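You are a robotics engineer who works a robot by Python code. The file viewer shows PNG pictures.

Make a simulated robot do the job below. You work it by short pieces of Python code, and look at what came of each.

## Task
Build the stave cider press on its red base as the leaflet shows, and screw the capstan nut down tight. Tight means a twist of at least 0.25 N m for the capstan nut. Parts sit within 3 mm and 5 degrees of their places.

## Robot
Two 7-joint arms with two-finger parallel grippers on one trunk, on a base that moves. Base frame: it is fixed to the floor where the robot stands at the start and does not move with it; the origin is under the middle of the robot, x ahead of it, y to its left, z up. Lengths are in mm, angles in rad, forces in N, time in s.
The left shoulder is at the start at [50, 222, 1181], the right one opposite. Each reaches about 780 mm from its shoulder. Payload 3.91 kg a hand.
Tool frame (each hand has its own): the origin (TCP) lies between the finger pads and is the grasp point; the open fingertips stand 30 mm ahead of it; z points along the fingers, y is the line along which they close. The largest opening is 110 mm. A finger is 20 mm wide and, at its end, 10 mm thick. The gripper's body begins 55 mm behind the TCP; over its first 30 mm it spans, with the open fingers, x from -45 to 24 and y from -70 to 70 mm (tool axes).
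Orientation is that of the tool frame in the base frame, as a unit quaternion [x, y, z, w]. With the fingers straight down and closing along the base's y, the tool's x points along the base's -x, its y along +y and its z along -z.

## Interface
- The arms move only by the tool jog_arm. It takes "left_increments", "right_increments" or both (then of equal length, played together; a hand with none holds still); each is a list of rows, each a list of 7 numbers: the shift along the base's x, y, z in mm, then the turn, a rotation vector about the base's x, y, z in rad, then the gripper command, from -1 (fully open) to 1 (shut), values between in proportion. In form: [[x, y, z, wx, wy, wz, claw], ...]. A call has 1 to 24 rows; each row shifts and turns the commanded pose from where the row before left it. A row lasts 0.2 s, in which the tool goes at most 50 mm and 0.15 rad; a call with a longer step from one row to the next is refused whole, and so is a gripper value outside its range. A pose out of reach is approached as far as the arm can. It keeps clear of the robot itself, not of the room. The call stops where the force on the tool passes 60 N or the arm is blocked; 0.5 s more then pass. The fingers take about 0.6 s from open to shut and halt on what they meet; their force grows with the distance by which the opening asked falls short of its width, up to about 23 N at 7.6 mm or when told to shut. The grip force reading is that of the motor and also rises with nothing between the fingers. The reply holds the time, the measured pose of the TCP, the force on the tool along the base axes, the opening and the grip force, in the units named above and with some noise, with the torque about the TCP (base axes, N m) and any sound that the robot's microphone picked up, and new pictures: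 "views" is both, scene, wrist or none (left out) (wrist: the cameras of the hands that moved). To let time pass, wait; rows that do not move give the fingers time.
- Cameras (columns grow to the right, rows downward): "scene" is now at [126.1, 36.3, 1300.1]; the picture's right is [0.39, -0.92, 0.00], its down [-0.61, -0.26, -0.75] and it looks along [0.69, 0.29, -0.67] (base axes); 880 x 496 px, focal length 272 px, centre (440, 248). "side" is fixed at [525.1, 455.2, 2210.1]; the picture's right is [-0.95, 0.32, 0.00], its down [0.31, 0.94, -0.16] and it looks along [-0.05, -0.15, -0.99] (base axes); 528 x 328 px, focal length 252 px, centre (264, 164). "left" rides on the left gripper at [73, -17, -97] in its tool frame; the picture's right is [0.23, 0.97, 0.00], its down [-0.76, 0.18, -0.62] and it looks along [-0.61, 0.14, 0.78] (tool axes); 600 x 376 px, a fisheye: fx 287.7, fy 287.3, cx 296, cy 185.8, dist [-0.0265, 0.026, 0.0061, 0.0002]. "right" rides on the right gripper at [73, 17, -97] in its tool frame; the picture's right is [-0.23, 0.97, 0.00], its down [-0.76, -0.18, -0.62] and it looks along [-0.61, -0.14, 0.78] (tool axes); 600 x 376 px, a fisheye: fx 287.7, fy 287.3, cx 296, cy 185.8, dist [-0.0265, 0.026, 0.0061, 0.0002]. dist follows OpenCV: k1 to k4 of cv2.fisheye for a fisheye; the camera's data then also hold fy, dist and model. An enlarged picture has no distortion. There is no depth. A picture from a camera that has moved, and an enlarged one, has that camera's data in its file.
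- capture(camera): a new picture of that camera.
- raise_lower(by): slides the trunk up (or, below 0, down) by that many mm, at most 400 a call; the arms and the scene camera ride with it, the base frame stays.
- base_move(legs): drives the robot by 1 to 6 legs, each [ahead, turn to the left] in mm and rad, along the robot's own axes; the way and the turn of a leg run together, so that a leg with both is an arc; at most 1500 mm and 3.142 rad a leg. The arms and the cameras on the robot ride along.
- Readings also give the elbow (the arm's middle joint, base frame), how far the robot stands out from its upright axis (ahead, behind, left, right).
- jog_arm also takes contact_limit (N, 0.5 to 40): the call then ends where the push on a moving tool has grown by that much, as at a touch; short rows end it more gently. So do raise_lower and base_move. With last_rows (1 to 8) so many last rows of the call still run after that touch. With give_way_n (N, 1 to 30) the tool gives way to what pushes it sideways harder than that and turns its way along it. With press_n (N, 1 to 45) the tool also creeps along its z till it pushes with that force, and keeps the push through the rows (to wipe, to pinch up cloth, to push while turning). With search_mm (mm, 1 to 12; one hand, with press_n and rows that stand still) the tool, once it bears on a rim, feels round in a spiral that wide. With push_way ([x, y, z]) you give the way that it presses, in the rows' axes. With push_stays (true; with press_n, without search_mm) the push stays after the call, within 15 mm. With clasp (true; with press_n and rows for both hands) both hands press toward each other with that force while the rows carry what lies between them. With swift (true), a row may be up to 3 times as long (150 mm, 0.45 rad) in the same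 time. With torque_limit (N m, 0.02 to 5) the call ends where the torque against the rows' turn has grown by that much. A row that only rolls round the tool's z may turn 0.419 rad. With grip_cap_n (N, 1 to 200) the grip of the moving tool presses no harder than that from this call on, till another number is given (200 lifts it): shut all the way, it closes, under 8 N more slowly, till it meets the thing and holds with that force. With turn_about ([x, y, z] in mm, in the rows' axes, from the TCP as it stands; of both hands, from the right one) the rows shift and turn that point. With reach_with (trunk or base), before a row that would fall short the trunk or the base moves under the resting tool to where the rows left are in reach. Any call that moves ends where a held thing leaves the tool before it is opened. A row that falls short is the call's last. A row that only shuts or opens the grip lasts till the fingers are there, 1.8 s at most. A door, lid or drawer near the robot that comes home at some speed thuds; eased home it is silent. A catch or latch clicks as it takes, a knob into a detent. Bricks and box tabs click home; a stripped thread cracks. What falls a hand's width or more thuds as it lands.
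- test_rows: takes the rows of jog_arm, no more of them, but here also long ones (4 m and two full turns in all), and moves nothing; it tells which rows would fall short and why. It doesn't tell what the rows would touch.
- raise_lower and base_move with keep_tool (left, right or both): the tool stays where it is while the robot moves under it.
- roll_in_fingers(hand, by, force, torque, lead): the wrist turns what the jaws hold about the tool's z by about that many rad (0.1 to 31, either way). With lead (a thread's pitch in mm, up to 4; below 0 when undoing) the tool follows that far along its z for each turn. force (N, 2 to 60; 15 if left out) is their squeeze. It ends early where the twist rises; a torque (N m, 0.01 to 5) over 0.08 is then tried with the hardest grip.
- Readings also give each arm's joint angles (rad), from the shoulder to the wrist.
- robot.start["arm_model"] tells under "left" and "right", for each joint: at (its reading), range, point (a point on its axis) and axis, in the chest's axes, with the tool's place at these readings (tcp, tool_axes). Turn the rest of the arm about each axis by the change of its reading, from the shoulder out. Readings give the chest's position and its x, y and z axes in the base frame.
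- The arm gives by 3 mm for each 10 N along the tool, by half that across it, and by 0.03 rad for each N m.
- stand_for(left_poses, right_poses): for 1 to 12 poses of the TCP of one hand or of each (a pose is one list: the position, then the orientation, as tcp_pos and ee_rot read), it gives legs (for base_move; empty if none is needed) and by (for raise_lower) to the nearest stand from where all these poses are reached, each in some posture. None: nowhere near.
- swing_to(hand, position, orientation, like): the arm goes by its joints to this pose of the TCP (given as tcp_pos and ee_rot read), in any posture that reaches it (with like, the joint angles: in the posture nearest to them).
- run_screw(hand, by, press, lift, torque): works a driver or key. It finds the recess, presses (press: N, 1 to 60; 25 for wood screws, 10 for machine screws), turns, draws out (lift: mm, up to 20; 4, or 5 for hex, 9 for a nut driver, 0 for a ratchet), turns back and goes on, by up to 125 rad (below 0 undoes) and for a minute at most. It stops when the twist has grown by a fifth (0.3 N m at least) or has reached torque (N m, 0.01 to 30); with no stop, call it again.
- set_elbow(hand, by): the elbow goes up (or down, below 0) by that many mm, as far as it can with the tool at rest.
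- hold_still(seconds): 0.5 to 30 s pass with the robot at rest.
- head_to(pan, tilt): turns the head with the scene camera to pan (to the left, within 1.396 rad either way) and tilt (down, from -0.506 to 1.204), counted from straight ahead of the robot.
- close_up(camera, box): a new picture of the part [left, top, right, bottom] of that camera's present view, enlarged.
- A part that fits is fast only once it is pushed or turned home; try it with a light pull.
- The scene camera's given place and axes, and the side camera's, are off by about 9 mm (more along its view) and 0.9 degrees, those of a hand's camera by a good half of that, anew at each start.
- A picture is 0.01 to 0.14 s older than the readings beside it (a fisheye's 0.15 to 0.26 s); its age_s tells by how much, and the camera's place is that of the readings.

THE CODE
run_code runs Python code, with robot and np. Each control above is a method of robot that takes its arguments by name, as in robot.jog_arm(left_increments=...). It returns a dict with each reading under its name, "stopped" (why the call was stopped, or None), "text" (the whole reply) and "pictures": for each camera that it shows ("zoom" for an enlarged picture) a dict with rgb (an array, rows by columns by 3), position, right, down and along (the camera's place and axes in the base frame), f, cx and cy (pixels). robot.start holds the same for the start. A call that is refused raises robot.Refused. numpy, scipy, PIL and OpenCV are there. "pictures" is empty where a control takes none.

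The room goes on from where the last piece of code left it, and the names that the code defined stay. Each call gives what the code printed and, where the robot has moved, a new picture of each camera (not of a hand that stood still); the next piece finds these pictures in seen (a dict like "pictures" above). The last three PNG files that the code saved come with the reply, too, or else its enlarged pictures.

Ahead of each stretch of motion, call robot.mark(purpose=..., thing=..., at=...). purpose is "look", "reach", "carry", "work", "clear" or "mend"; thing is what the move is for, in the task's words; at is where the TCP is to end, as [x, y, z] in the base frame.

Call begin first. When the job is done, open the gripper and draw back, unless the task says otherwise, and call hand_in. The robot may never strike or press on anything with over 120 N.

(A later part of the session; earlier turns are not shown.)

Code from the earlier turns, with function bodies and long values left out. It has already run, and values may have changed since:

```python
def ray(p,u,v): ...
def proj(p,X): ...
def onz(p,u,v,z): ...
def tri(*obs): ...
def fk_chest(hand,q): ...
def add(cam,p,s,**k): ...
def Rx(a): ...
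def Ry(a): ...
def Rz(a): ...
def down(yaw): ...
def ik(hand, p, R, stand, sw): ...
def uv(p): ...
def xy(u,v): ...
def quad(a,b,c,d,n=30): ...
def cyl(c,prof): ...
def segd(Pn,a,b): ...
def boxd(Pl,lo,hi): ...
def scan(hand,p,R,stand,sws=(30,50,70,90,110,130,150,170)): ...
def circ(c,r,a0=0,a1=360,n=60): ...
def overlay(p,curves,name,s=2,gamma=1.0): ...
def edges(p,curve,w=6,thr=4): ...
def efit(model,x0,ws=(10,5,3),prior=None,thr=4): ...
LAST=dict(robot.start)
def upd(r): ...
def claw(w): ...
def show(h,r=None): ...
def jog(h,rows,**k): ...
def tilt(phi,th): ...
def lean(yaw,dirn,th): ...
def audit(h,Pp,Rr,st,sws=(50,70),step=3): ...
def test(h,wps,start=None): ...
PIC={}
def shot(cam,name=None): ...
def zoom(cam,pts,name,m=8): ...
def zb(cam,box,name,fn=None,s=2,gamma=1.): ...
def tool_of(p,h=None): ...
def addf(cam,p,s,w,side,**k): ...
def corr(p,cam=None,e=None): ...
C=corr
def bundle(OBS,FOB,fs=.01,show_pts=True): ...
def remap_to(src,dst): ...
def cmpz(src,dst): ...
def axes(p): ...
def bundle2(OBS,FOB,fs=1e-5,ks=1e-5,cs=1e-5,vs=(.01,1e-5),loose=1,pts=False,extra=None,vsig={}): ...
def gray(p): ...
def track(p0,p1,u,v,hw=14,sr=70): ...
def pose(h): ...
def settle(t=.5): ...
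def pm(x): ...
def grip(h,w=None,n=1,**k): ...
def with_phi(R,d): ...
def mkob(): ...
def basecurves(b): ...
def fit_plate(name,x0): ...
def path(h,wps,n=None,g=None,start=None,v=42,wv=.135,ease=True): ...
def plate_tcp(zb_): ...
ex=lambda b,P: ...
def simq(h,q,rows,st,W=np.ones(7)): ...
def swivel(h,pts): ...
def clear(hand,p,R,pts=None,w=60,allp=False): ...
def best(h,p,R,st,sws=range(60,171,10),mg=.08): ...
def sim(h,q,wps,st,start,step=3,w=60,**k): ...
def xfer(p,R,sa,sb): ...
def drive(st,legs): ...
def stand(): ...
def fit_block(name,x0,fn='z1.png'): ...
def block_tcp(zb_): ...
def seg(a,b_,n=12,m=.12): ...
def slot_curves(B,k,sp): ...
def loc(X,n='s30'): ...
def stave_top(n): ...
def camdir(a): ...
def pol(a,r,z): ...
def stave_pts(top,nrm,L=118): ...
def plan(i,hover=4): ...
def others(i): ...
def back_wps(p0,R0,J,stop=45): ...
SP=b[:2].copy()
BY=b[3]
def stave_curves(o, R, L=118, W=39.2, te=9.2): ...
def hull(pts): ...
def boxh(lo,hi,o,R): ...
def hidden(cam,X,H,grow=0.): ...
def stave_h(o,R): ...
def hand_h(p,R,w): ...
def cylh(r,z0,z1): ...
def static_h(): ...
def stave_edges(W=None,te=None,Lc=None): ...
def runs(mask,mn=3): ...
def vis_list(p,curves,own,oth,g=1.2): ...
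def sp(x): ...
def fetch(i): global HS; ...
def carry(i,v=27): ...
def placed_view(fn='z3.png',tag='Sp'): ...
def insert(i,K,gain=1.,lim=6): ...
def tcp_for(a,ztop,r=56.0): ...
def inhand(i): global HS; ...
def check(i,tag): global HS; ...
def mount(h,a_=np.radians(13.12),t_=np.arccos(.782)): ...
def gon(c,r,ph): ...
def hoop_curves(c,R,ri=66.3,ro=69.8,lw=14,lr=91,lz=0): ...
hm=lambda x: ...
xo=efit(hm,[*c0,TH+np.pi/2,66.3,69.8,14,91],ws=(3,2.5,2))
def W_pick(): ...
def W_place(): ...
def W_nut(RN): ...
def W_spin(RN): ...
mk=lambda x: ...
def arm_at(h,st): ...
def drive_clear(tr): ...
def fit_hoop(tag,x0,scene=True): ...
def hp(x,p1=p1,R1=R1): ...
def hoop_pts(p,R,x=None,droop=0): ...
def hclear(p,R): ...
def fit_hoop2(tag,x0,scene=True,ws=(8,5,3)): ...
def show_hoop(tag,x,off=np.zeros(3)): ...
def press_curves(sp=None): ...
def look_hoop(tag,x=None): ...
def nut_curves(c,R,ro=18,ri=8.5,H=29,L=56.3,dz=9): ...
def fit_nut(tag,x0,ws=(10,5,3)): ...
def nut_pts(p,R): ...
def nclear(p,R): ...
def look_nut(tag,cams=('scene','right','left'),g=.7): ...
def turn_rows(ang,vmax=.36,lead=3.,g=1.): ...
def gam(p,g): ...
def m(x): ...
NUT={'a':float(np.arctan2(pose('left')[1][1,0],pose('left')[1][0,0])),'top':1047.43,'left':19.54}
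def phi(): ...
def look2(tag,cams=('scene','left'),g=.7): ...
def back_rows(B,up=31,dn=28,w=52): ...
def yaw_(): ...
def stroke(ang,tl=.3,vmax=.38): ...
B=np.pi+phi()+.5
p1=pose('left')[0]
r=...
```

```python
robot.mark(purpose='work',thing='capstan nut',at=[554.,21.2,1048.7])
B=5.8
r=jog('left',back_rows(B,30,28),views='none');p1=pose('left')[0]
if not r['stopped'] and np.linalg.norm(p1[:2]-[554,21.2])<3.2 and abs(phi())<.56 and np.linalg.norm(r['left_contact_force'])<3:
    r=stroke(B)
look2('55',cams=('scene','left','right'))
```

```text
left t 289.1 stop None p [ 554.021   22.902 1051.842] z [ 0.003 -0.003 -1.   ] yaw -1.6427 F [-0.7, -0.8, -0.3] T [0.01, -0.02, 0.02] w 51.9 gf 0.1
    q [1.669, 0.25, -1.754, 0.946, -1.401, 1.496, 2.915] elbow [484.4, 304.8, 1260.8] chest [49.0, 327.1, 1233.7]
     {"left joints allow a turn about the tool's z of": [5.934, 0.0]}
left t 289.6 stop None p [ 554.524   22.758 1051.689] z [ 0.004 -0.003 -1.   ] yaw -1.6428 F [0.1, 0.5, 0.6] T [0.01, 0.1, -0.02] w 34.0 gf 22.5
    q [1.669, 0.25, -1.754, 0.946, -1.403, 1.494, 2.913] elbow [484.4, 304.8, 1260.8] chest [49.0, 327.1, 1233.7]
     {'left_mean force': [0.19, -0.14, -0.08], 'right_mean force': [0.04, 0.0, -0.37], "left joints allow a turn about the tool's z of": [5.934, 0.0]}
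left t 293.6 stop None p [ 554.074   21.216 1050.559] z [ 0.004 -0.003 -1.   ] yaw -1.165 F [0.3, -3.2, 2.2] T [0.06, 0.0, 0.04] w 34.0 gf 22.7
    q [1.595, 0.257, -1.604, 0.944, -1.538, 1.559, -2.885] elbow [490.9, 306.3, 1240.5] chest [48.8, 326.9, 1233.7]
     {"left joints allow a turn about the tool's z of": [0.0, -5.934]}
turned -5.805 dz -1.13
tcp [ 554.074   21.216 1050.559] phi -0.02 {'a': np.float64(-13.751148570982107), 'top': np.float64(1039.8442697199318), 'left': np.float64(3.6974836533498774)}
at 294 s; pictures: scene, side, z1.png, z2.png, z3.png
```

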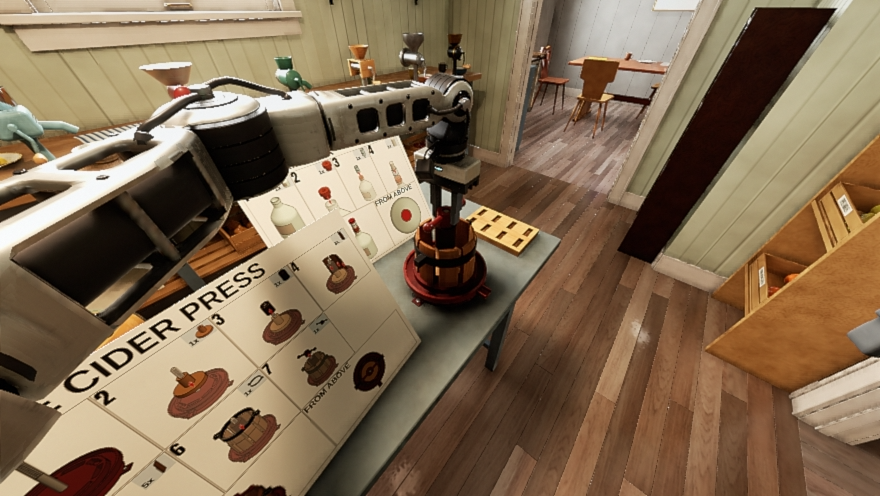

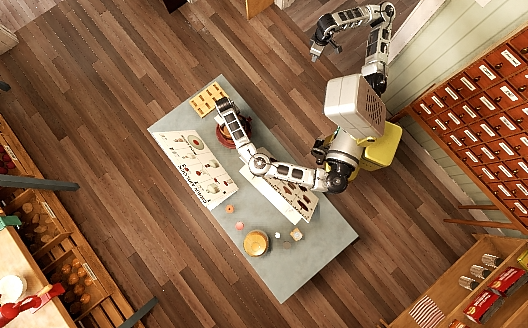

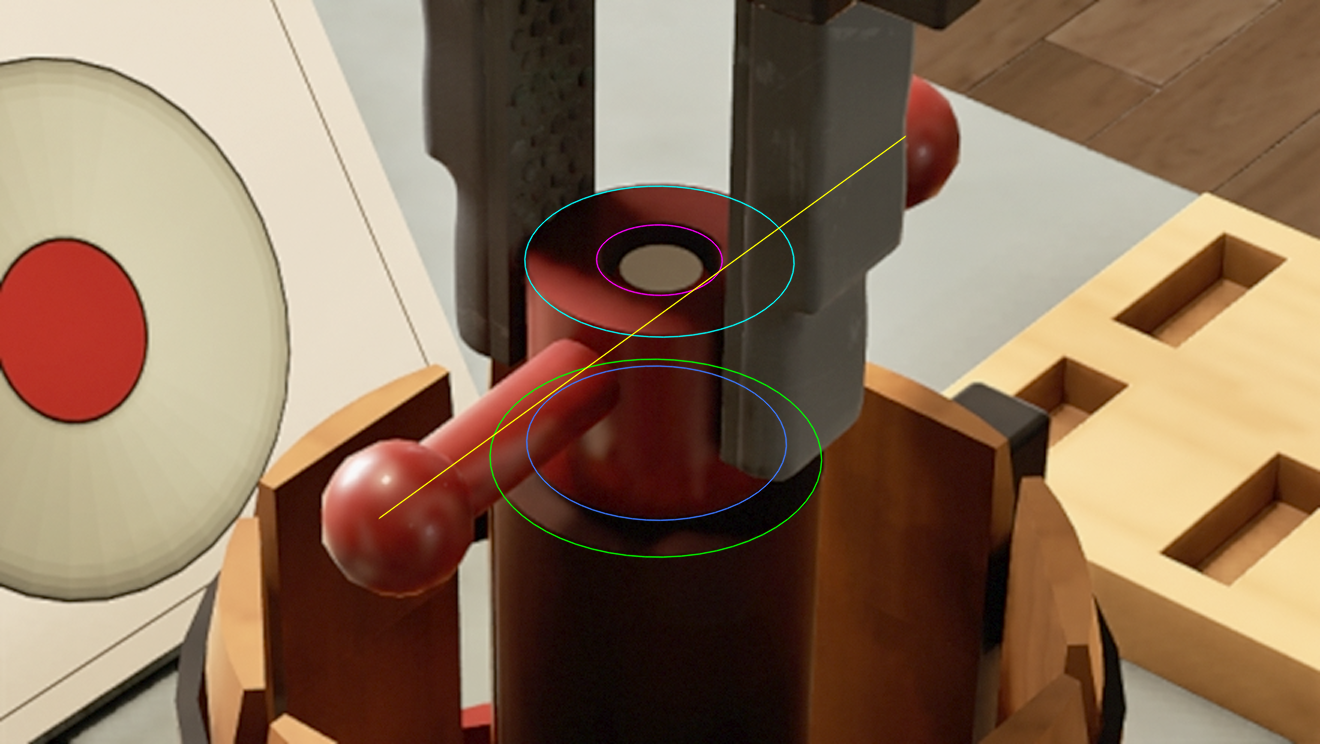

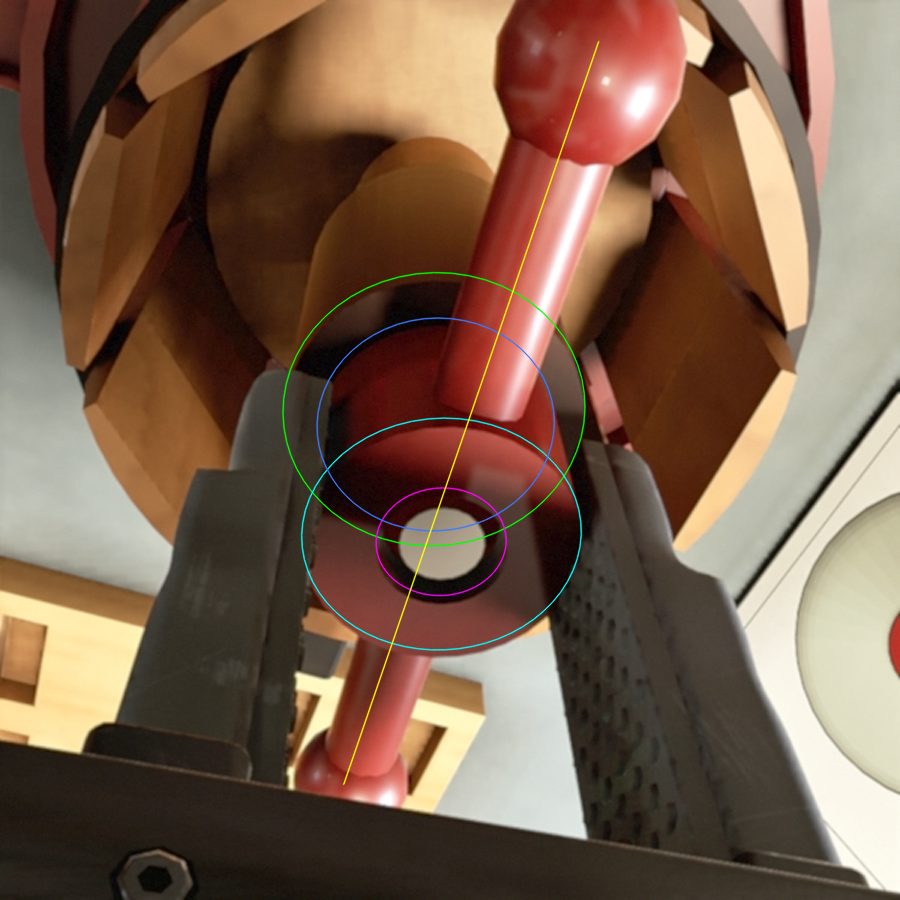

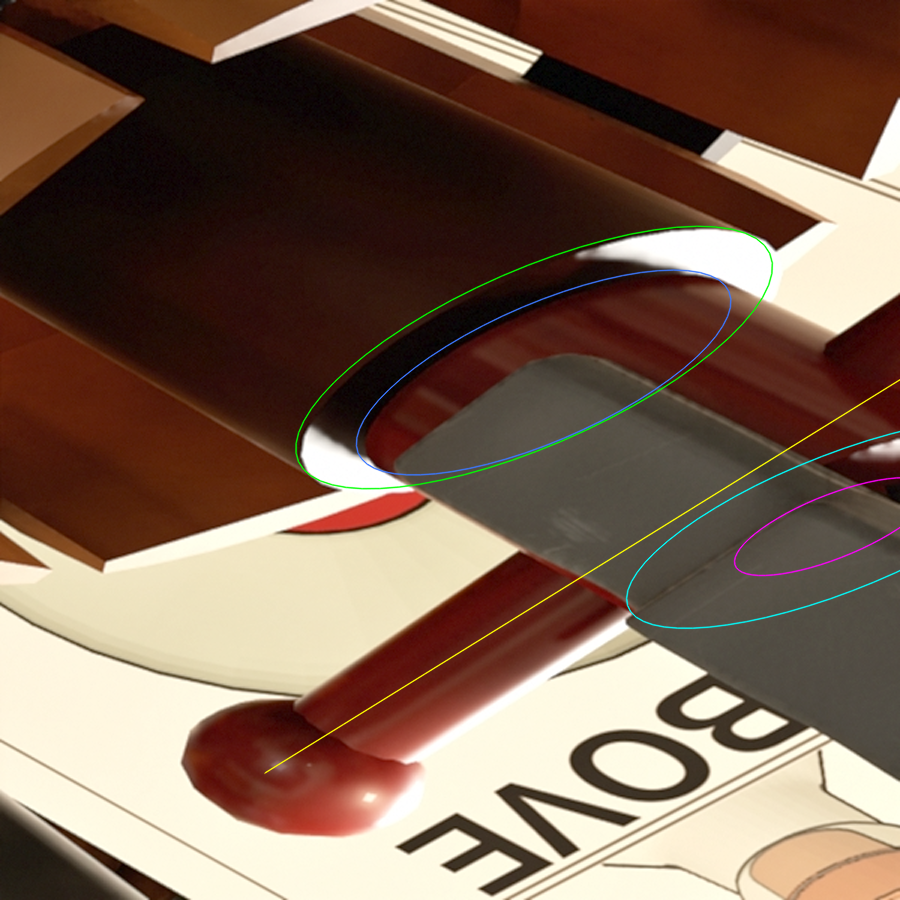

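```python
robot.mark(purpose='work',thing='capstan nut',at=[554.,21.2,1047.])
rows=back_rows(5.8,27,28);rows[2,1]=-.5
r=jog('left',rows,views='none');p1=pose('left')[0]
def turn(angs,tl):
    y0=yaw_();j0=LAST['left_joint angles'][6]
    r=jog('left',[[0,0,-3*a/2/np.pi,0,0,-a,1] for a in angs],views='none',torque_limit=tl)
    dj=r['left_joint angles'][6]-j0;d=yaw_()-y0;d+=2*np.pi*round((dj-d)/(2*np.pi))
    NUT['a']+=d;NUT['left']+=d;NUT['top']+=3*d/2/np.pi;print('turned',round(d,3),'of',round(sum(angs),3));print(r['text'][-420:]);return r
if not r['stopped'] and np.linalg.norm(p1[:2]-[554,21.2])<3.2 and abs(phi())<.56 and np.linalg.norm(r['left_contact_force'])<3:
    r=grip('left',None,views='none')
    if abs(r['left_gripper_width']-34.4)<1.2:
        r=turn([.12,.25,.36,.36,.36,.36,.36,.3,.22,.16,.12]+[.08]*13,.2)
look2('56',cams=('scene','left','right'))
```

```text
left t 298.5 stop None p [ 552.126   20.915 1047.885] z [ 0.004 -0.003 -1.   ] yaw -1.6461 F [0.6, 0.0, -0.3] T [0.02, -0.03, 0.04] w 52.3 gf 0.0
    q [1.67, 0.243, -1.778, 0.941, -1.388, 1.478, 2.911] elbow [489.8, 302.8, 1257.7] chest [49.0, 327.1, 1233.5]
     {"left joints allow a turn about the tool's z of": [5.934, 0.0]}
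left t 299.4 stop None p [ 555.37    21.089 1047.032] z [ 0.006 -0.002 -1.   ] yaw -1.6398 F [3.0, -2.4, 1.0] T [0.05, 0.05, 0.01] w 35.2 gf 22.7
    q [1.67, 0.243, -1.778, 0.941, -1.389, 1.477, 2.915] elbow [489.8, 302.8, 1257.7] chest [49.3, 326.9, 1233.5]
     {'left_mean force': [1.72, -0.78, 0.17], 'right_mean force': [0.07, 0.07, 0.03], "left joints allow a turn about the tool's z of": [5.934, 0.0]}
left t 305.2 stop stopped in row 24 (left hand): the torque grew by the amount asked; the commanded pose is now the measured one p [ 553.795   20.368 1046.139] z [ 0.006  0.004 -1.   ] yaw 0.6472 F [-0.3, 0.0, 0.4] T [-0.19, -0.24, -0.13] w 34.3 gf 20.2
    q [1.607, 0.244, -1.649, 0.93, -1.504, 1.539, -1.079] elbow [488.3, 303.7, 1242.0] chest [49.1, 327.1, 1233.5]
     {"left joints allow a turn about the tool's z of": [1.92, -4.014], 'stopped in row 24 (left hand)': 'the torque grew by the amount asked; the commanded pose is now the measured one'}
turned -3.996 of 4.01
out the tool's z of: [1.92, -4.014]
trunk travel left (down, up): [-476.0, 6.0]
robot x, y, heading: [46.5, 325.5, -0.739]
stands out: [639.0, 293.0, 340.0, 570.0]
chest position: [49.1, 327.1, 1233.5]
chest axes: [[0.7427, -0.6696, 0.0], [0.6696, 0.7427, 0.0], [0.0, 0.0, 1.0]]
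head pan, tilt: [0.248, 0.719]
stopped in row 24 (left hand): the torque grew by the amount asked; the commanded pose is now the measured one
tcp [ 553.795   20.368 1046.139] phi 0.455 {'a': np.float64(-17.747389250121586), 'top': np.float64(1037.936205346322), 'left': np.float64(-0.2987570257896026)}
at 305 s; pictures: scene, left, side, z1.png, z2.png, z3.png
```

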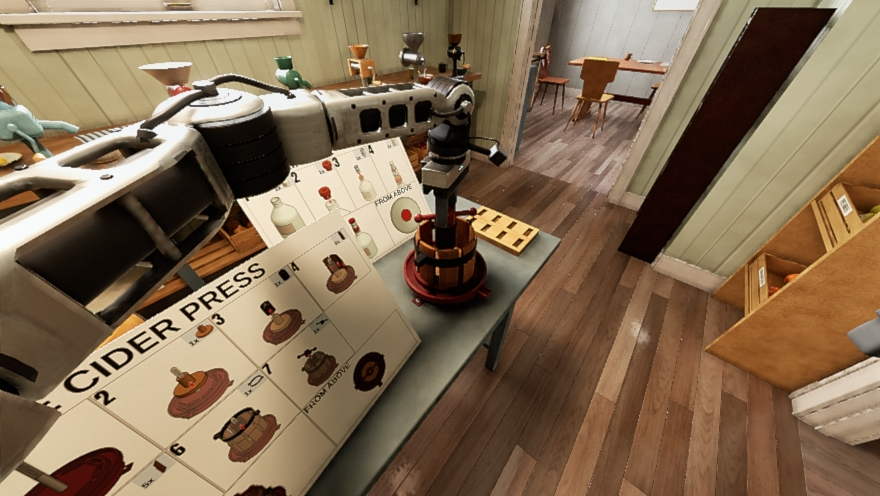

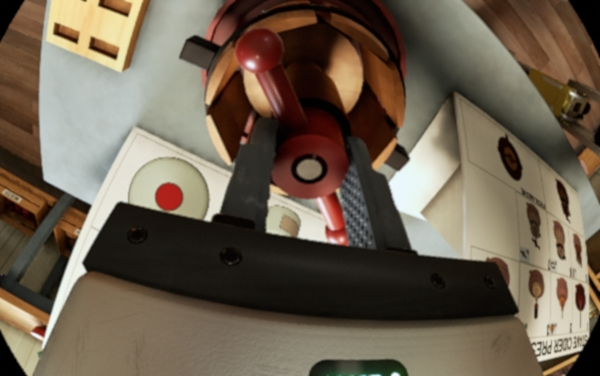

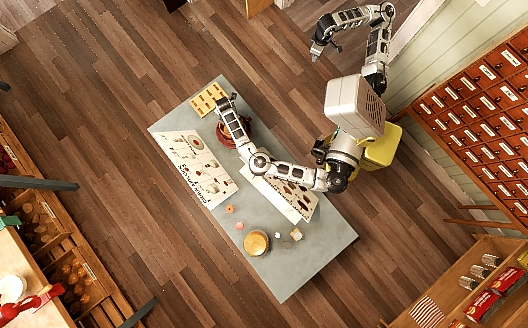

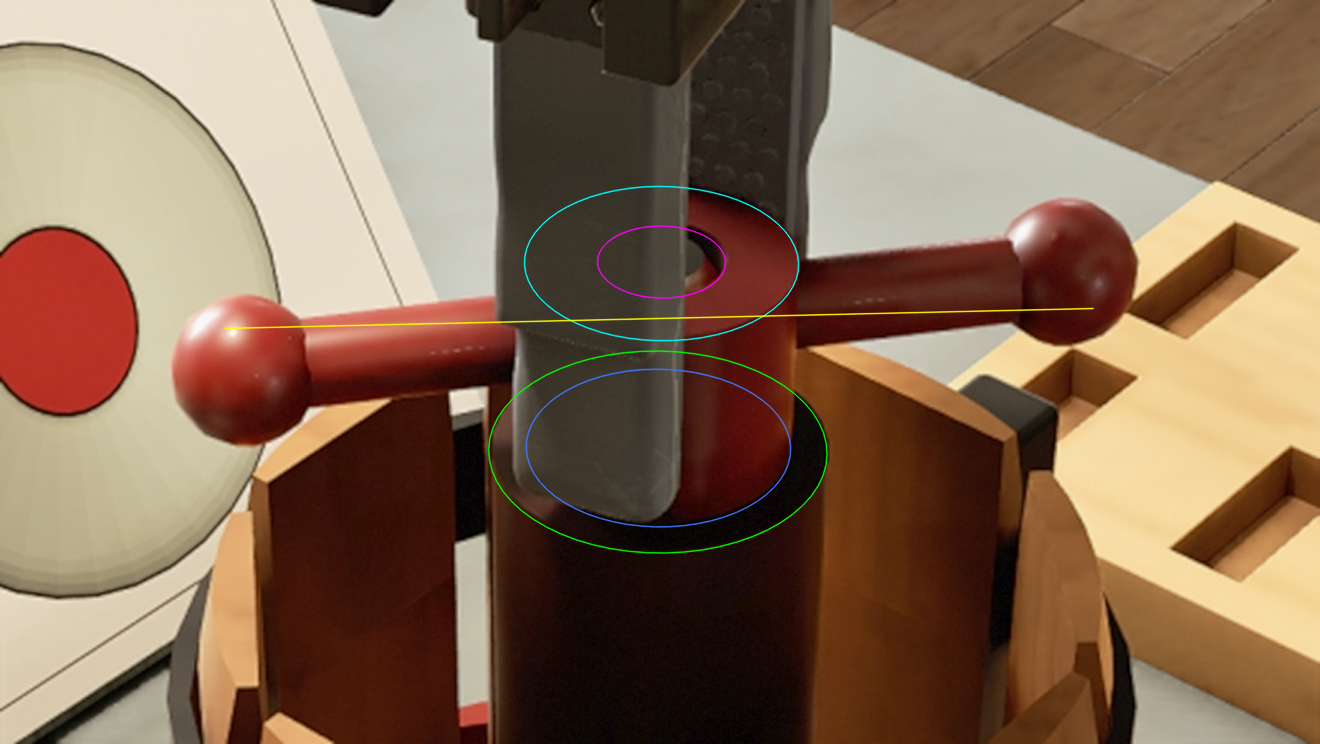

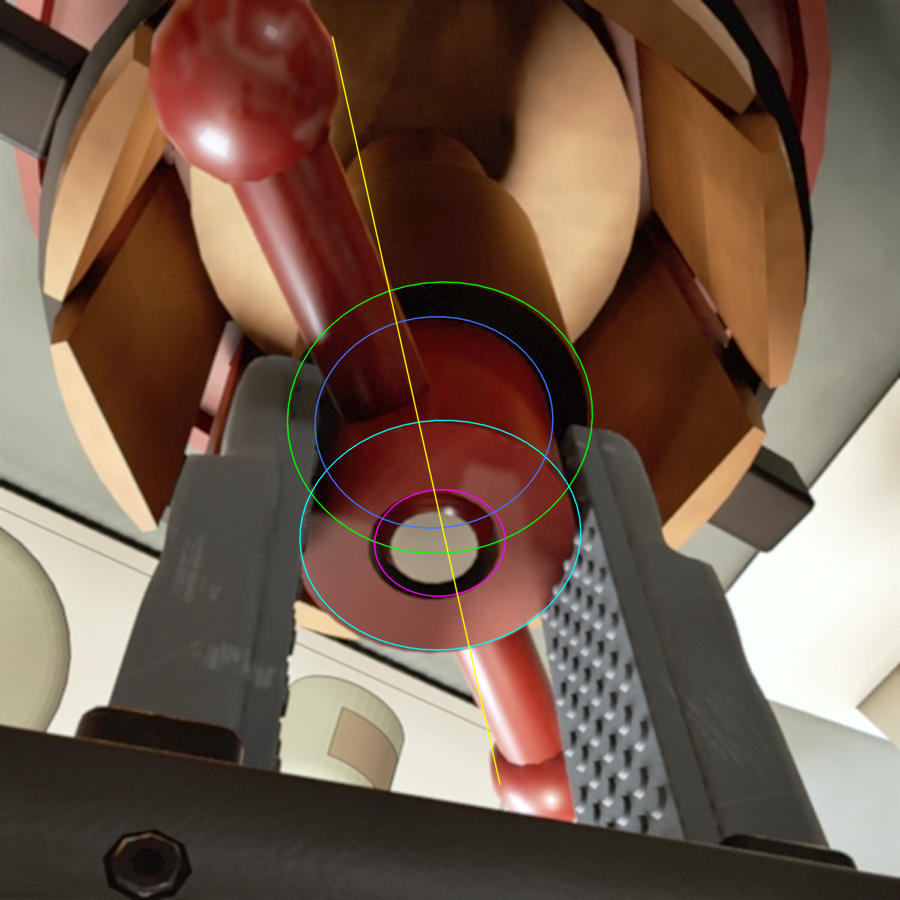

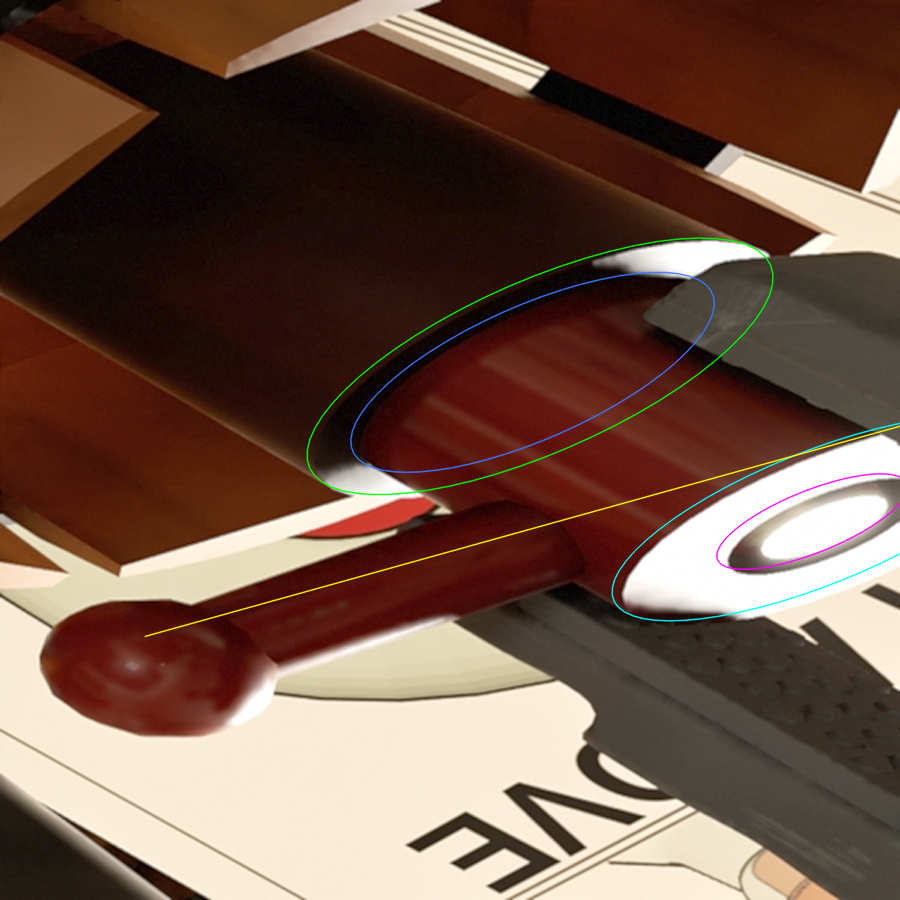

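```python
def sph(p,c,r,a0=0,a1=360,n=50):
    d=c-p['position'];L=np.linalg.norm(d);d/=L;u=np.cross(d,[0,0,1.]);u/=np.linalg.norm(u);v=np.cross(u,d);t=np.radians(np.linspace(a0,a1,n))
    return c-d*r*r/L+r*np.sqrt(1-(r/L)**2)*(np.cos(t)[:,None]*u+np.sin(t)[:,None]*v)
def nut_angle(tag,a0,fn='z1.png'):
    c=np.array([553.7,21.2,1029.]);p=C(zoom('scene',np.r_[circ(c,60),circ(c-[0,0,25],30)],'S'+tag,m=4))
    def m(x):
        out=[]
        for s in(1,-1):
            b0=c+[x[1]*p['right'][0],x[1]*p['right'][1],x[2]]+s*x[3]*np.array([np.cos(x[0]),np.sin(x[0]),0])
            rt=(b0-c)@p['right']>0;out.append((p,sph(p,b0,x[4],*((-120,120) if rt else (60,300)))))
        return out
    x=efit(m,[a0,0,0,74,10.4],ws=(14,7,3),thr=2);overlay(p,[k for _,k in m(x)],fn,1.5,.7);return x[0]
a1=nut_angle('57',NUT['a']%np.pi+.17);print(a1,NUT['a']%np.pi)
robot.mark(purpose='work',thing='capstan nut',at=[553.8,20.6,1046.])
y0=yaw_();r=jog('left',[[0,0,-.01,0,0,-.02,1]]*3,views='none');print(yaw_()-y0,[l for l in r['text'].split('\n') if 'sound' in l or 'heard' in l])
a2=nut_angle('58',a1-.03,'z2.png');print(a2-a1)
```

```text
fit n 29 med 1.37 x [ 1.091 -5.088  9.25  73.089 10.245]
1.09069861976629 1.102166671417173
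left t 306.0 stop None p [ 554.255   20.07  1045.854] z [ 0.004  0.003 -1.   ] yaw 0.6043 F [-1.2, 0.5, 0.5] T [-0.04, -0.05, 0.29] w 34.3 gf 20.5
    q [1.607, 0.246, -1.649, 0.93, -1.506, 1.539, -1.121] elbow [491.1, 302.0, 1245.1] chest [49.0, 327.1, 1233.5]
     {"left joints allow a turn about the tool's z of": [1.745, -4.189]}
-0.042841150016397656 []
  fit n 17 med 1.65 x [  2.274  23.768   8.389 135.673 -68.435]
1.183011076734132
at 306 s; pictures: scene, side, z1.png, z2.png
```

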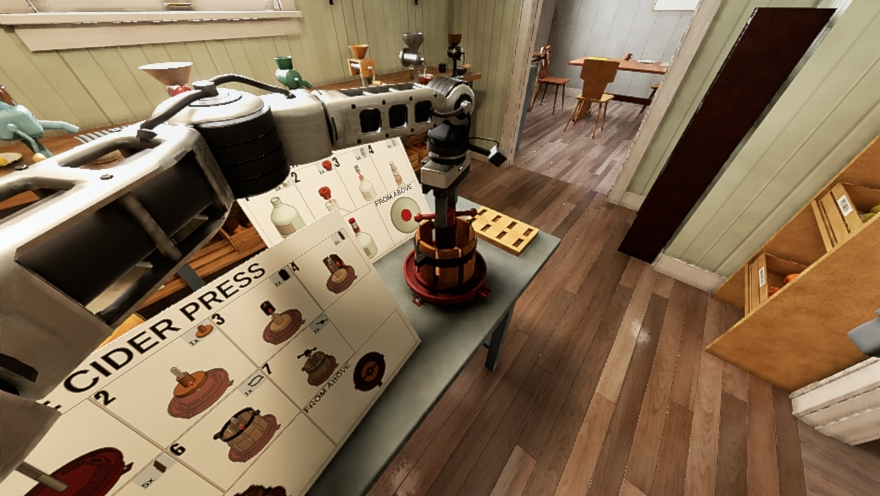

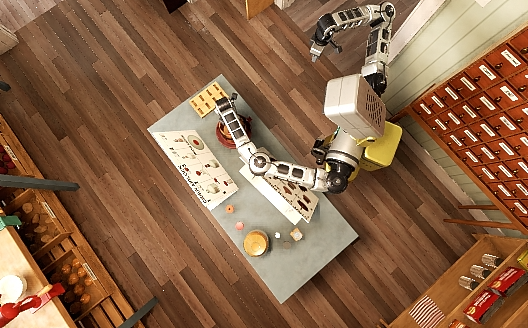

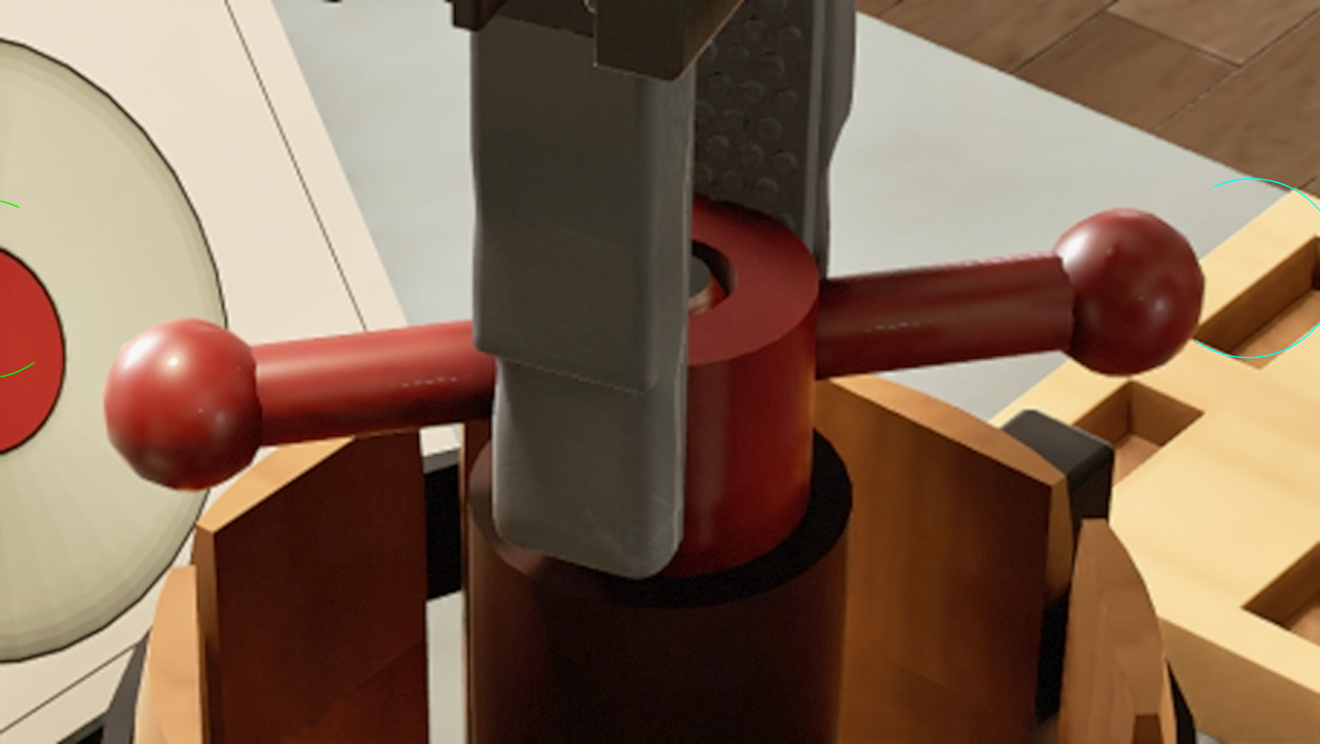

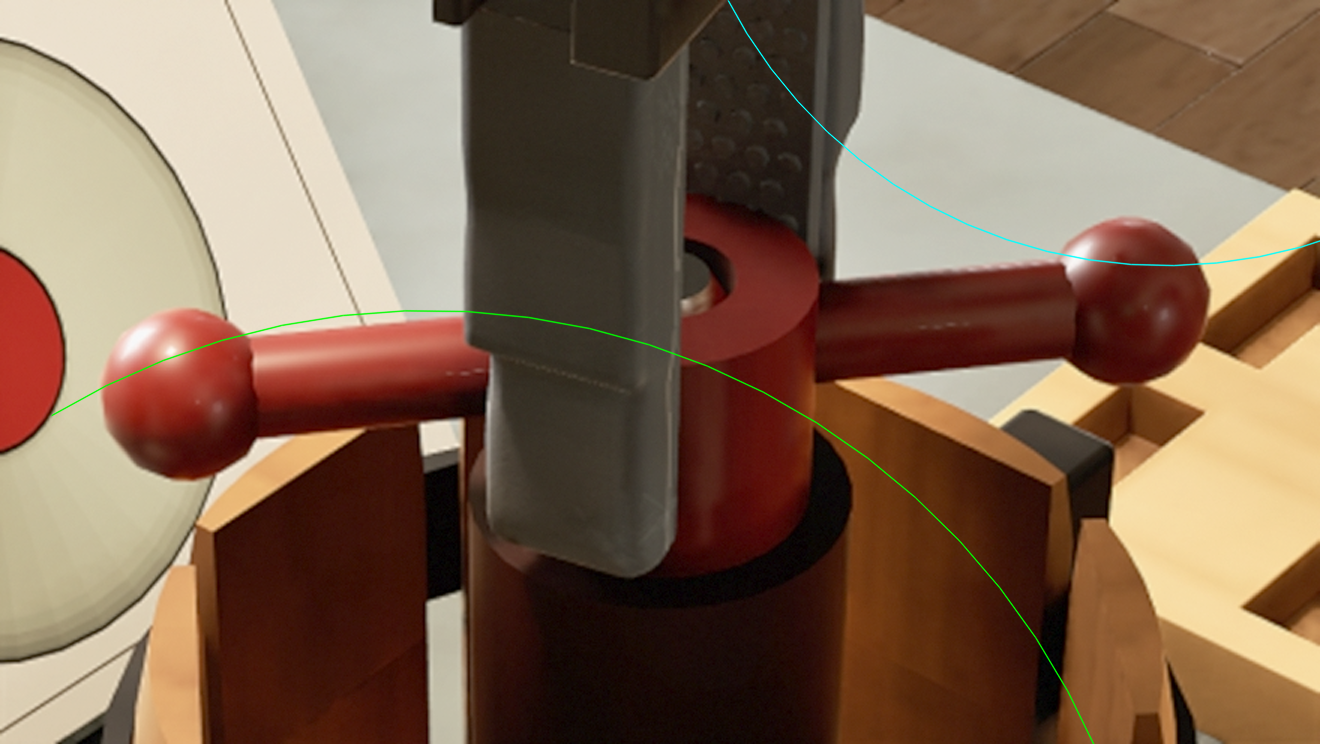

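```python
def nut_angle(tag,a0,fn='z1.png',new=True):
    c=np.array([553.7,21.2,1029.]);p=C(zoom('scene',np.r_[circ(c,60),circ(c-[0,0,25],30)],'S'+tag,m=4) if new else PIC['S'+tag])
    def m(x):
        out=[]
        for s in(1,-1):
            b0=c+[x[1]*p['right'][0],x[1]*p['right'][1],x[2]]+s*x[3]*np.array([np.cos(x[0]),np.sin(x[0]),0])
            rt=(b0-c)@p['right']>0;out.append((p,sph(p,b0,x[4],*((-120,120) if rt else (60,300)))))
        return out
    x=efit(m,[a0,0,0,56.3,9.5],ws=(14,7,3),thr=2);overlay(p,[k for _,k in m(x)],fn,1.5,.7);return x[0]
a1=nut_angle('57',1.27,new=False);a2=nut_angle('58',1.24,new=False)
y0=yaw_();r=jog('left',[[0,0,-.01,0,0,-.025,1]]*4,views='none',torque_limit=.25);print(yaw_()-y0,[l for l in r['text'].split('\n') if 'sound' in l or 'heard' in l])
r=settle(.5);print(r['left_ft_torque'])
a3=nut_angle('59',a2-.06,'z2.png');print(a1,a2,a3)
```

```text
fit n 100 med 0.36 x [ 1.269  0.242 -0.462 55.662  9.77 ]
  fit n 100 med 0.45 x [ 1.233  0.249 -0.546 55.67   9.764]
left t 307.5 stop None p [ 554.418   20.176 1045.769] z [ 0.005  0.004 -1.   ] yaw 0.5039 F [-0.2, -0.5, -0.1] T [0.0, -0.06, 0.44] w 34.0 gf 20.7
    q [1.607, 0.246, -1.646, 0.932, -1.508, 1.539, -1.222] elbow [488.5, 300.3, 1242.3] chest [49.1, 327.0, 1233.5]
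     {"left joints allow a turn about the tool's z of": [1.745, -4.189]}
-0.10041875777059239 []
  mean F [-0.82, 0.87, -0.15] [0.01, -0.2, -0.28]
[0.06, 0.09, 0.41]
  fit n 100 med 0.53 x [ 1.161  0.247 -0.511 55.737  9.716]
1.2687741118957856 1.233424924149569 1.160632485151327
at 308 s; pictures: scene, left, side, z1.png, z2.png
```

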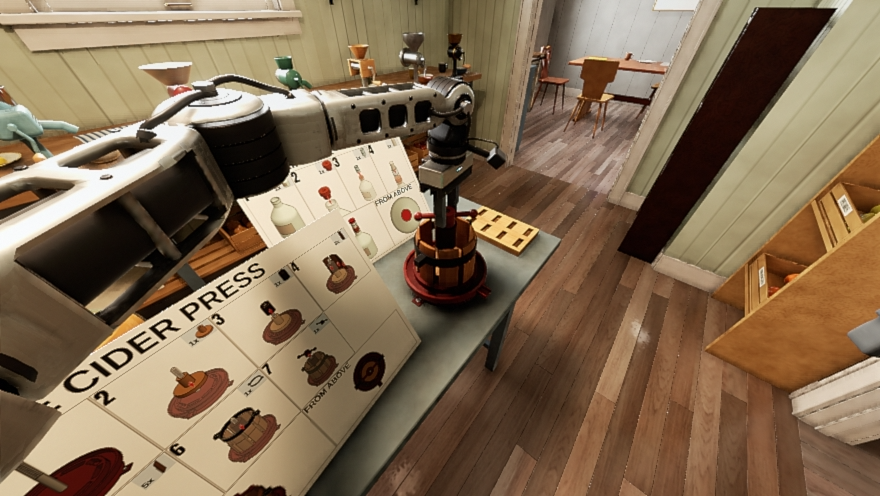

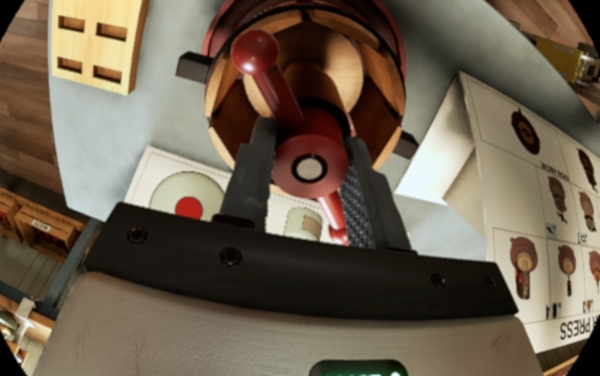

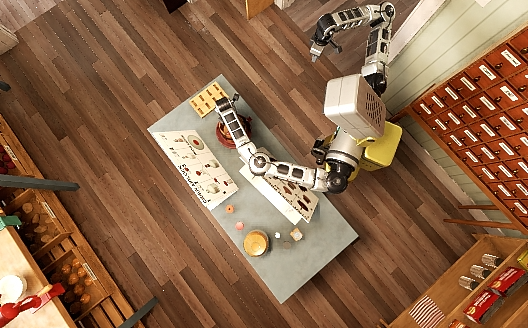

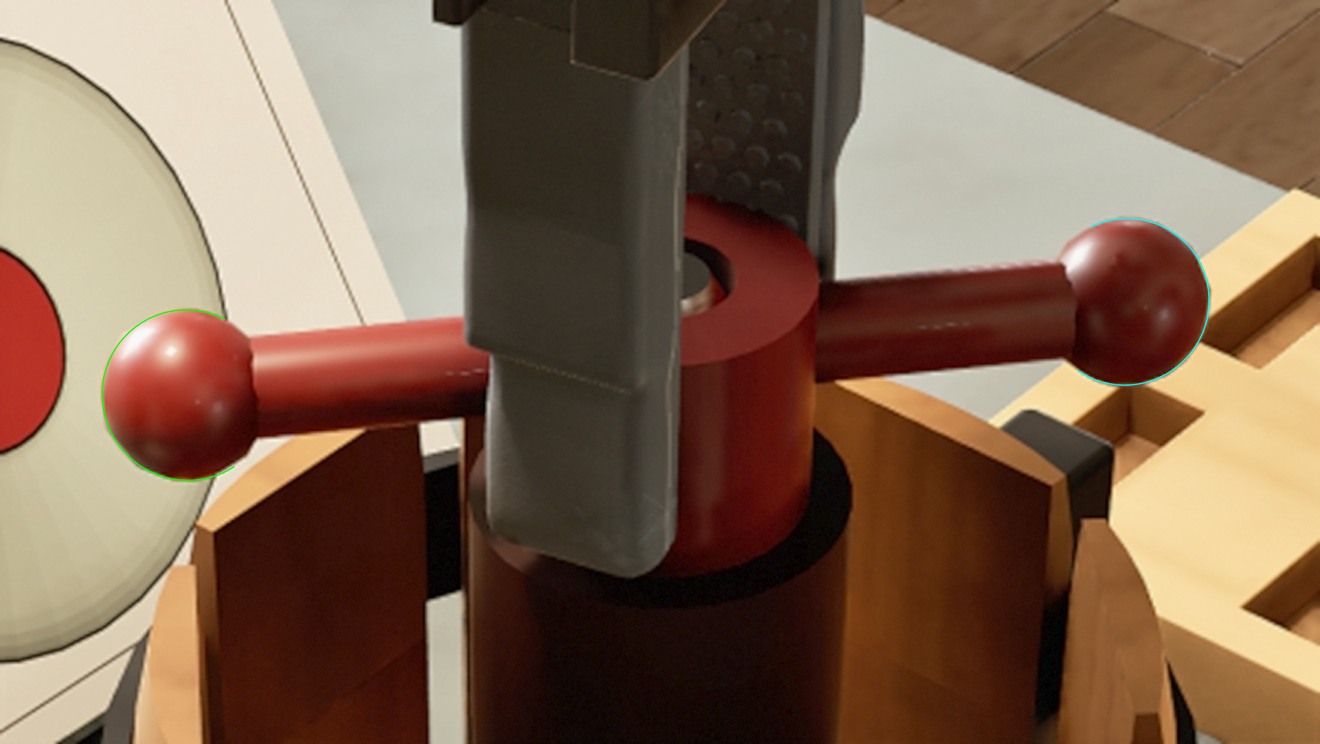

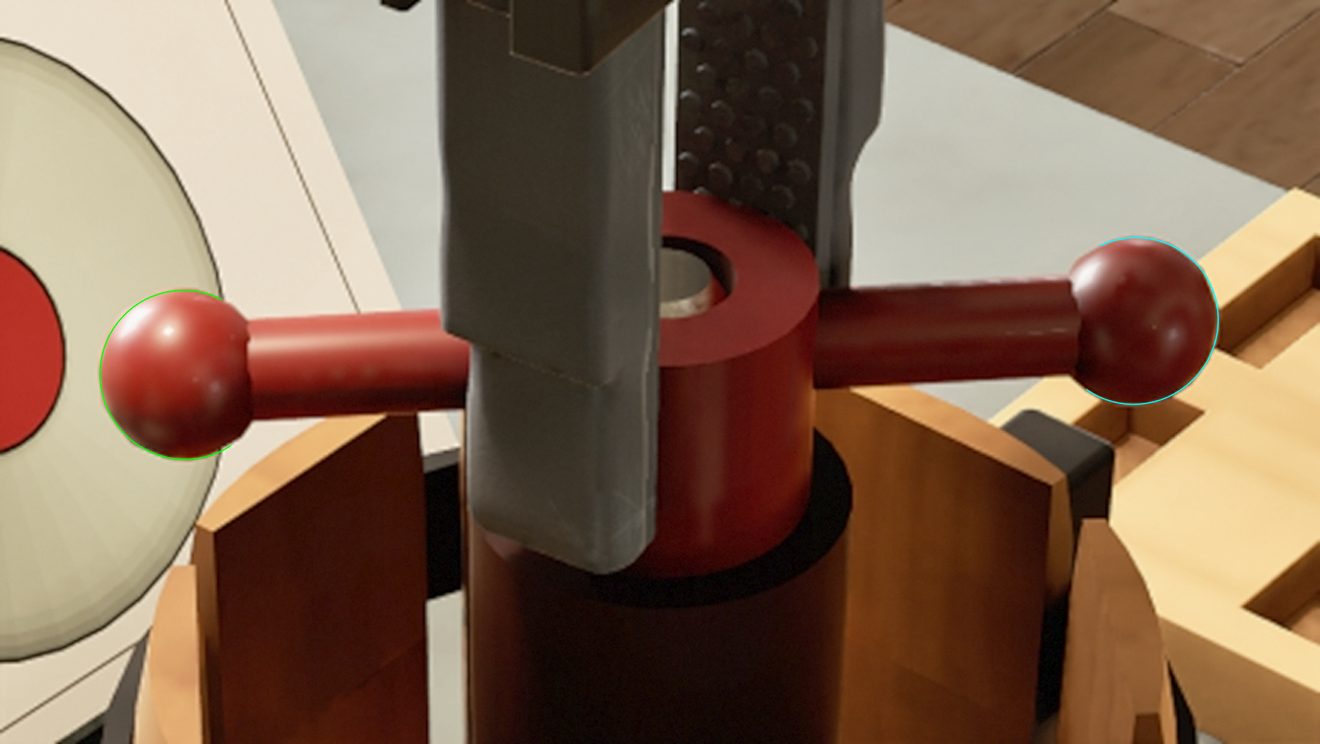

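```python
p1,R1=pose('left');END=np.array([490,30,1165.])
W=[(p1+[0,0,50],R1),(END,R1)]
q,e=sim('left',LAST['left_joint angles'],W,stand(),(p1,R1),step=2,w=56)
robot.mark(purpose='clear',thing='capstan nut',at=END.tolist())
r=grip('left',56,views='none')
rows,_,_=path('left',W);r=jog('left',rows,views='none')
a4=nut_angle('60',a3,'a.png');print(a3,a4)
Rh=Rz(BY-np.pi/2);c=np.array([SP[0],SP[1],967.5]);hc=hoop_curves(c,Rh,*xo[4:])
cv=press_curves()[2:4]+hc
for cam,nm,fn in(('scene','S61','z1.png'),('right','R61','z2.png'),('side','T61','z3.png')):
    p=C(zoom(cam,np.concatenate(cv+[circ([*SP[:2],850],115),circ([*SP[:2],1040],66)]),nm,m=4));overlay(p,cv if cam=='side' else [],fn,1.6,.65)
```

```text
0 [ 553.   20. 1053.] [ 1.62  0.25 -1.64  0.93 -1.5   1.55 -1.22] sw 94 ez 1246 (86, 'leaf', 'upper') err 0.0
   2 [ 553.   20. 1098.] [ 1.69  0.24 -1.62  0.91 -1.47  1.63 -1.23] sw 94 ez 1269 (108, 'leaf', 'upper') err 0.0
   4 [ 516.   26. 1149.] [ 1.78  0.26 -1.58  1.06 -1.42  1.71 -1.1 ] sw 93 ez 1295 (127, 'leaf', 'upper') err 0.0
   6 [ 489.   30. 1164.] [ 1.81  0.27 -1.56  1.16 -1.39  1.74 -1.01] sw 93 ez 1303 (131, 'leaf', 'upper') err 0.0
 rows 7 min clear (86, 'leaf', 'upper') leaf-arm 86 margin j6 0.27 err 0.0 sw 93
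left t 309.4 stop None p [ 554.36   20.71 1046.24] z [ 0.005  0.003 -1.   ] yaw 0.4933 F [-0.1, -0.1, 0.6] T [-0.02, -0.04, 0.03] w 56.1 gf 0.0
    q [1.607, 0.246, -1.646, 0.934, -1.508, 1.541, -1.23] elbow [490.0, 303.5, 1243.9] chest [49.0, 327.1, 1233.5]
     {'left_mean force': [-0.01, 0.05, -0.48], 'right_mean force': [0.05, -0.03, -0.09], "left joints allow a turn about the tool's z of": [1.745, -4.189]}
left t 311.2 stop None p [ 490.584   30.637 1164.83 ] z [ 0.004  0.002 -1.   ] yaw 0.4999 F [-0.6, -0.3, -0.1] T [0.0, -0.03, 0.01] w 56.1 gf 0.1
    q [1.806, 0.279, -1.552, 1.164, -1.398, 1.738, -1.005] elbow [490.6, 312.2, 1300.1] chest [49.0, 327.2, 1233.5]
     {"left joints allow a turn about the tool's z of": [1.92, -4.014]}
  fit n 100 med 0.54 x [ 1.16   0.23  -0.507 55.713  9.735]
1.160632485151327 1.1598513830546486
at 311 s; pictures: scene, left, side, z1.png, z2.png, z3.png
```

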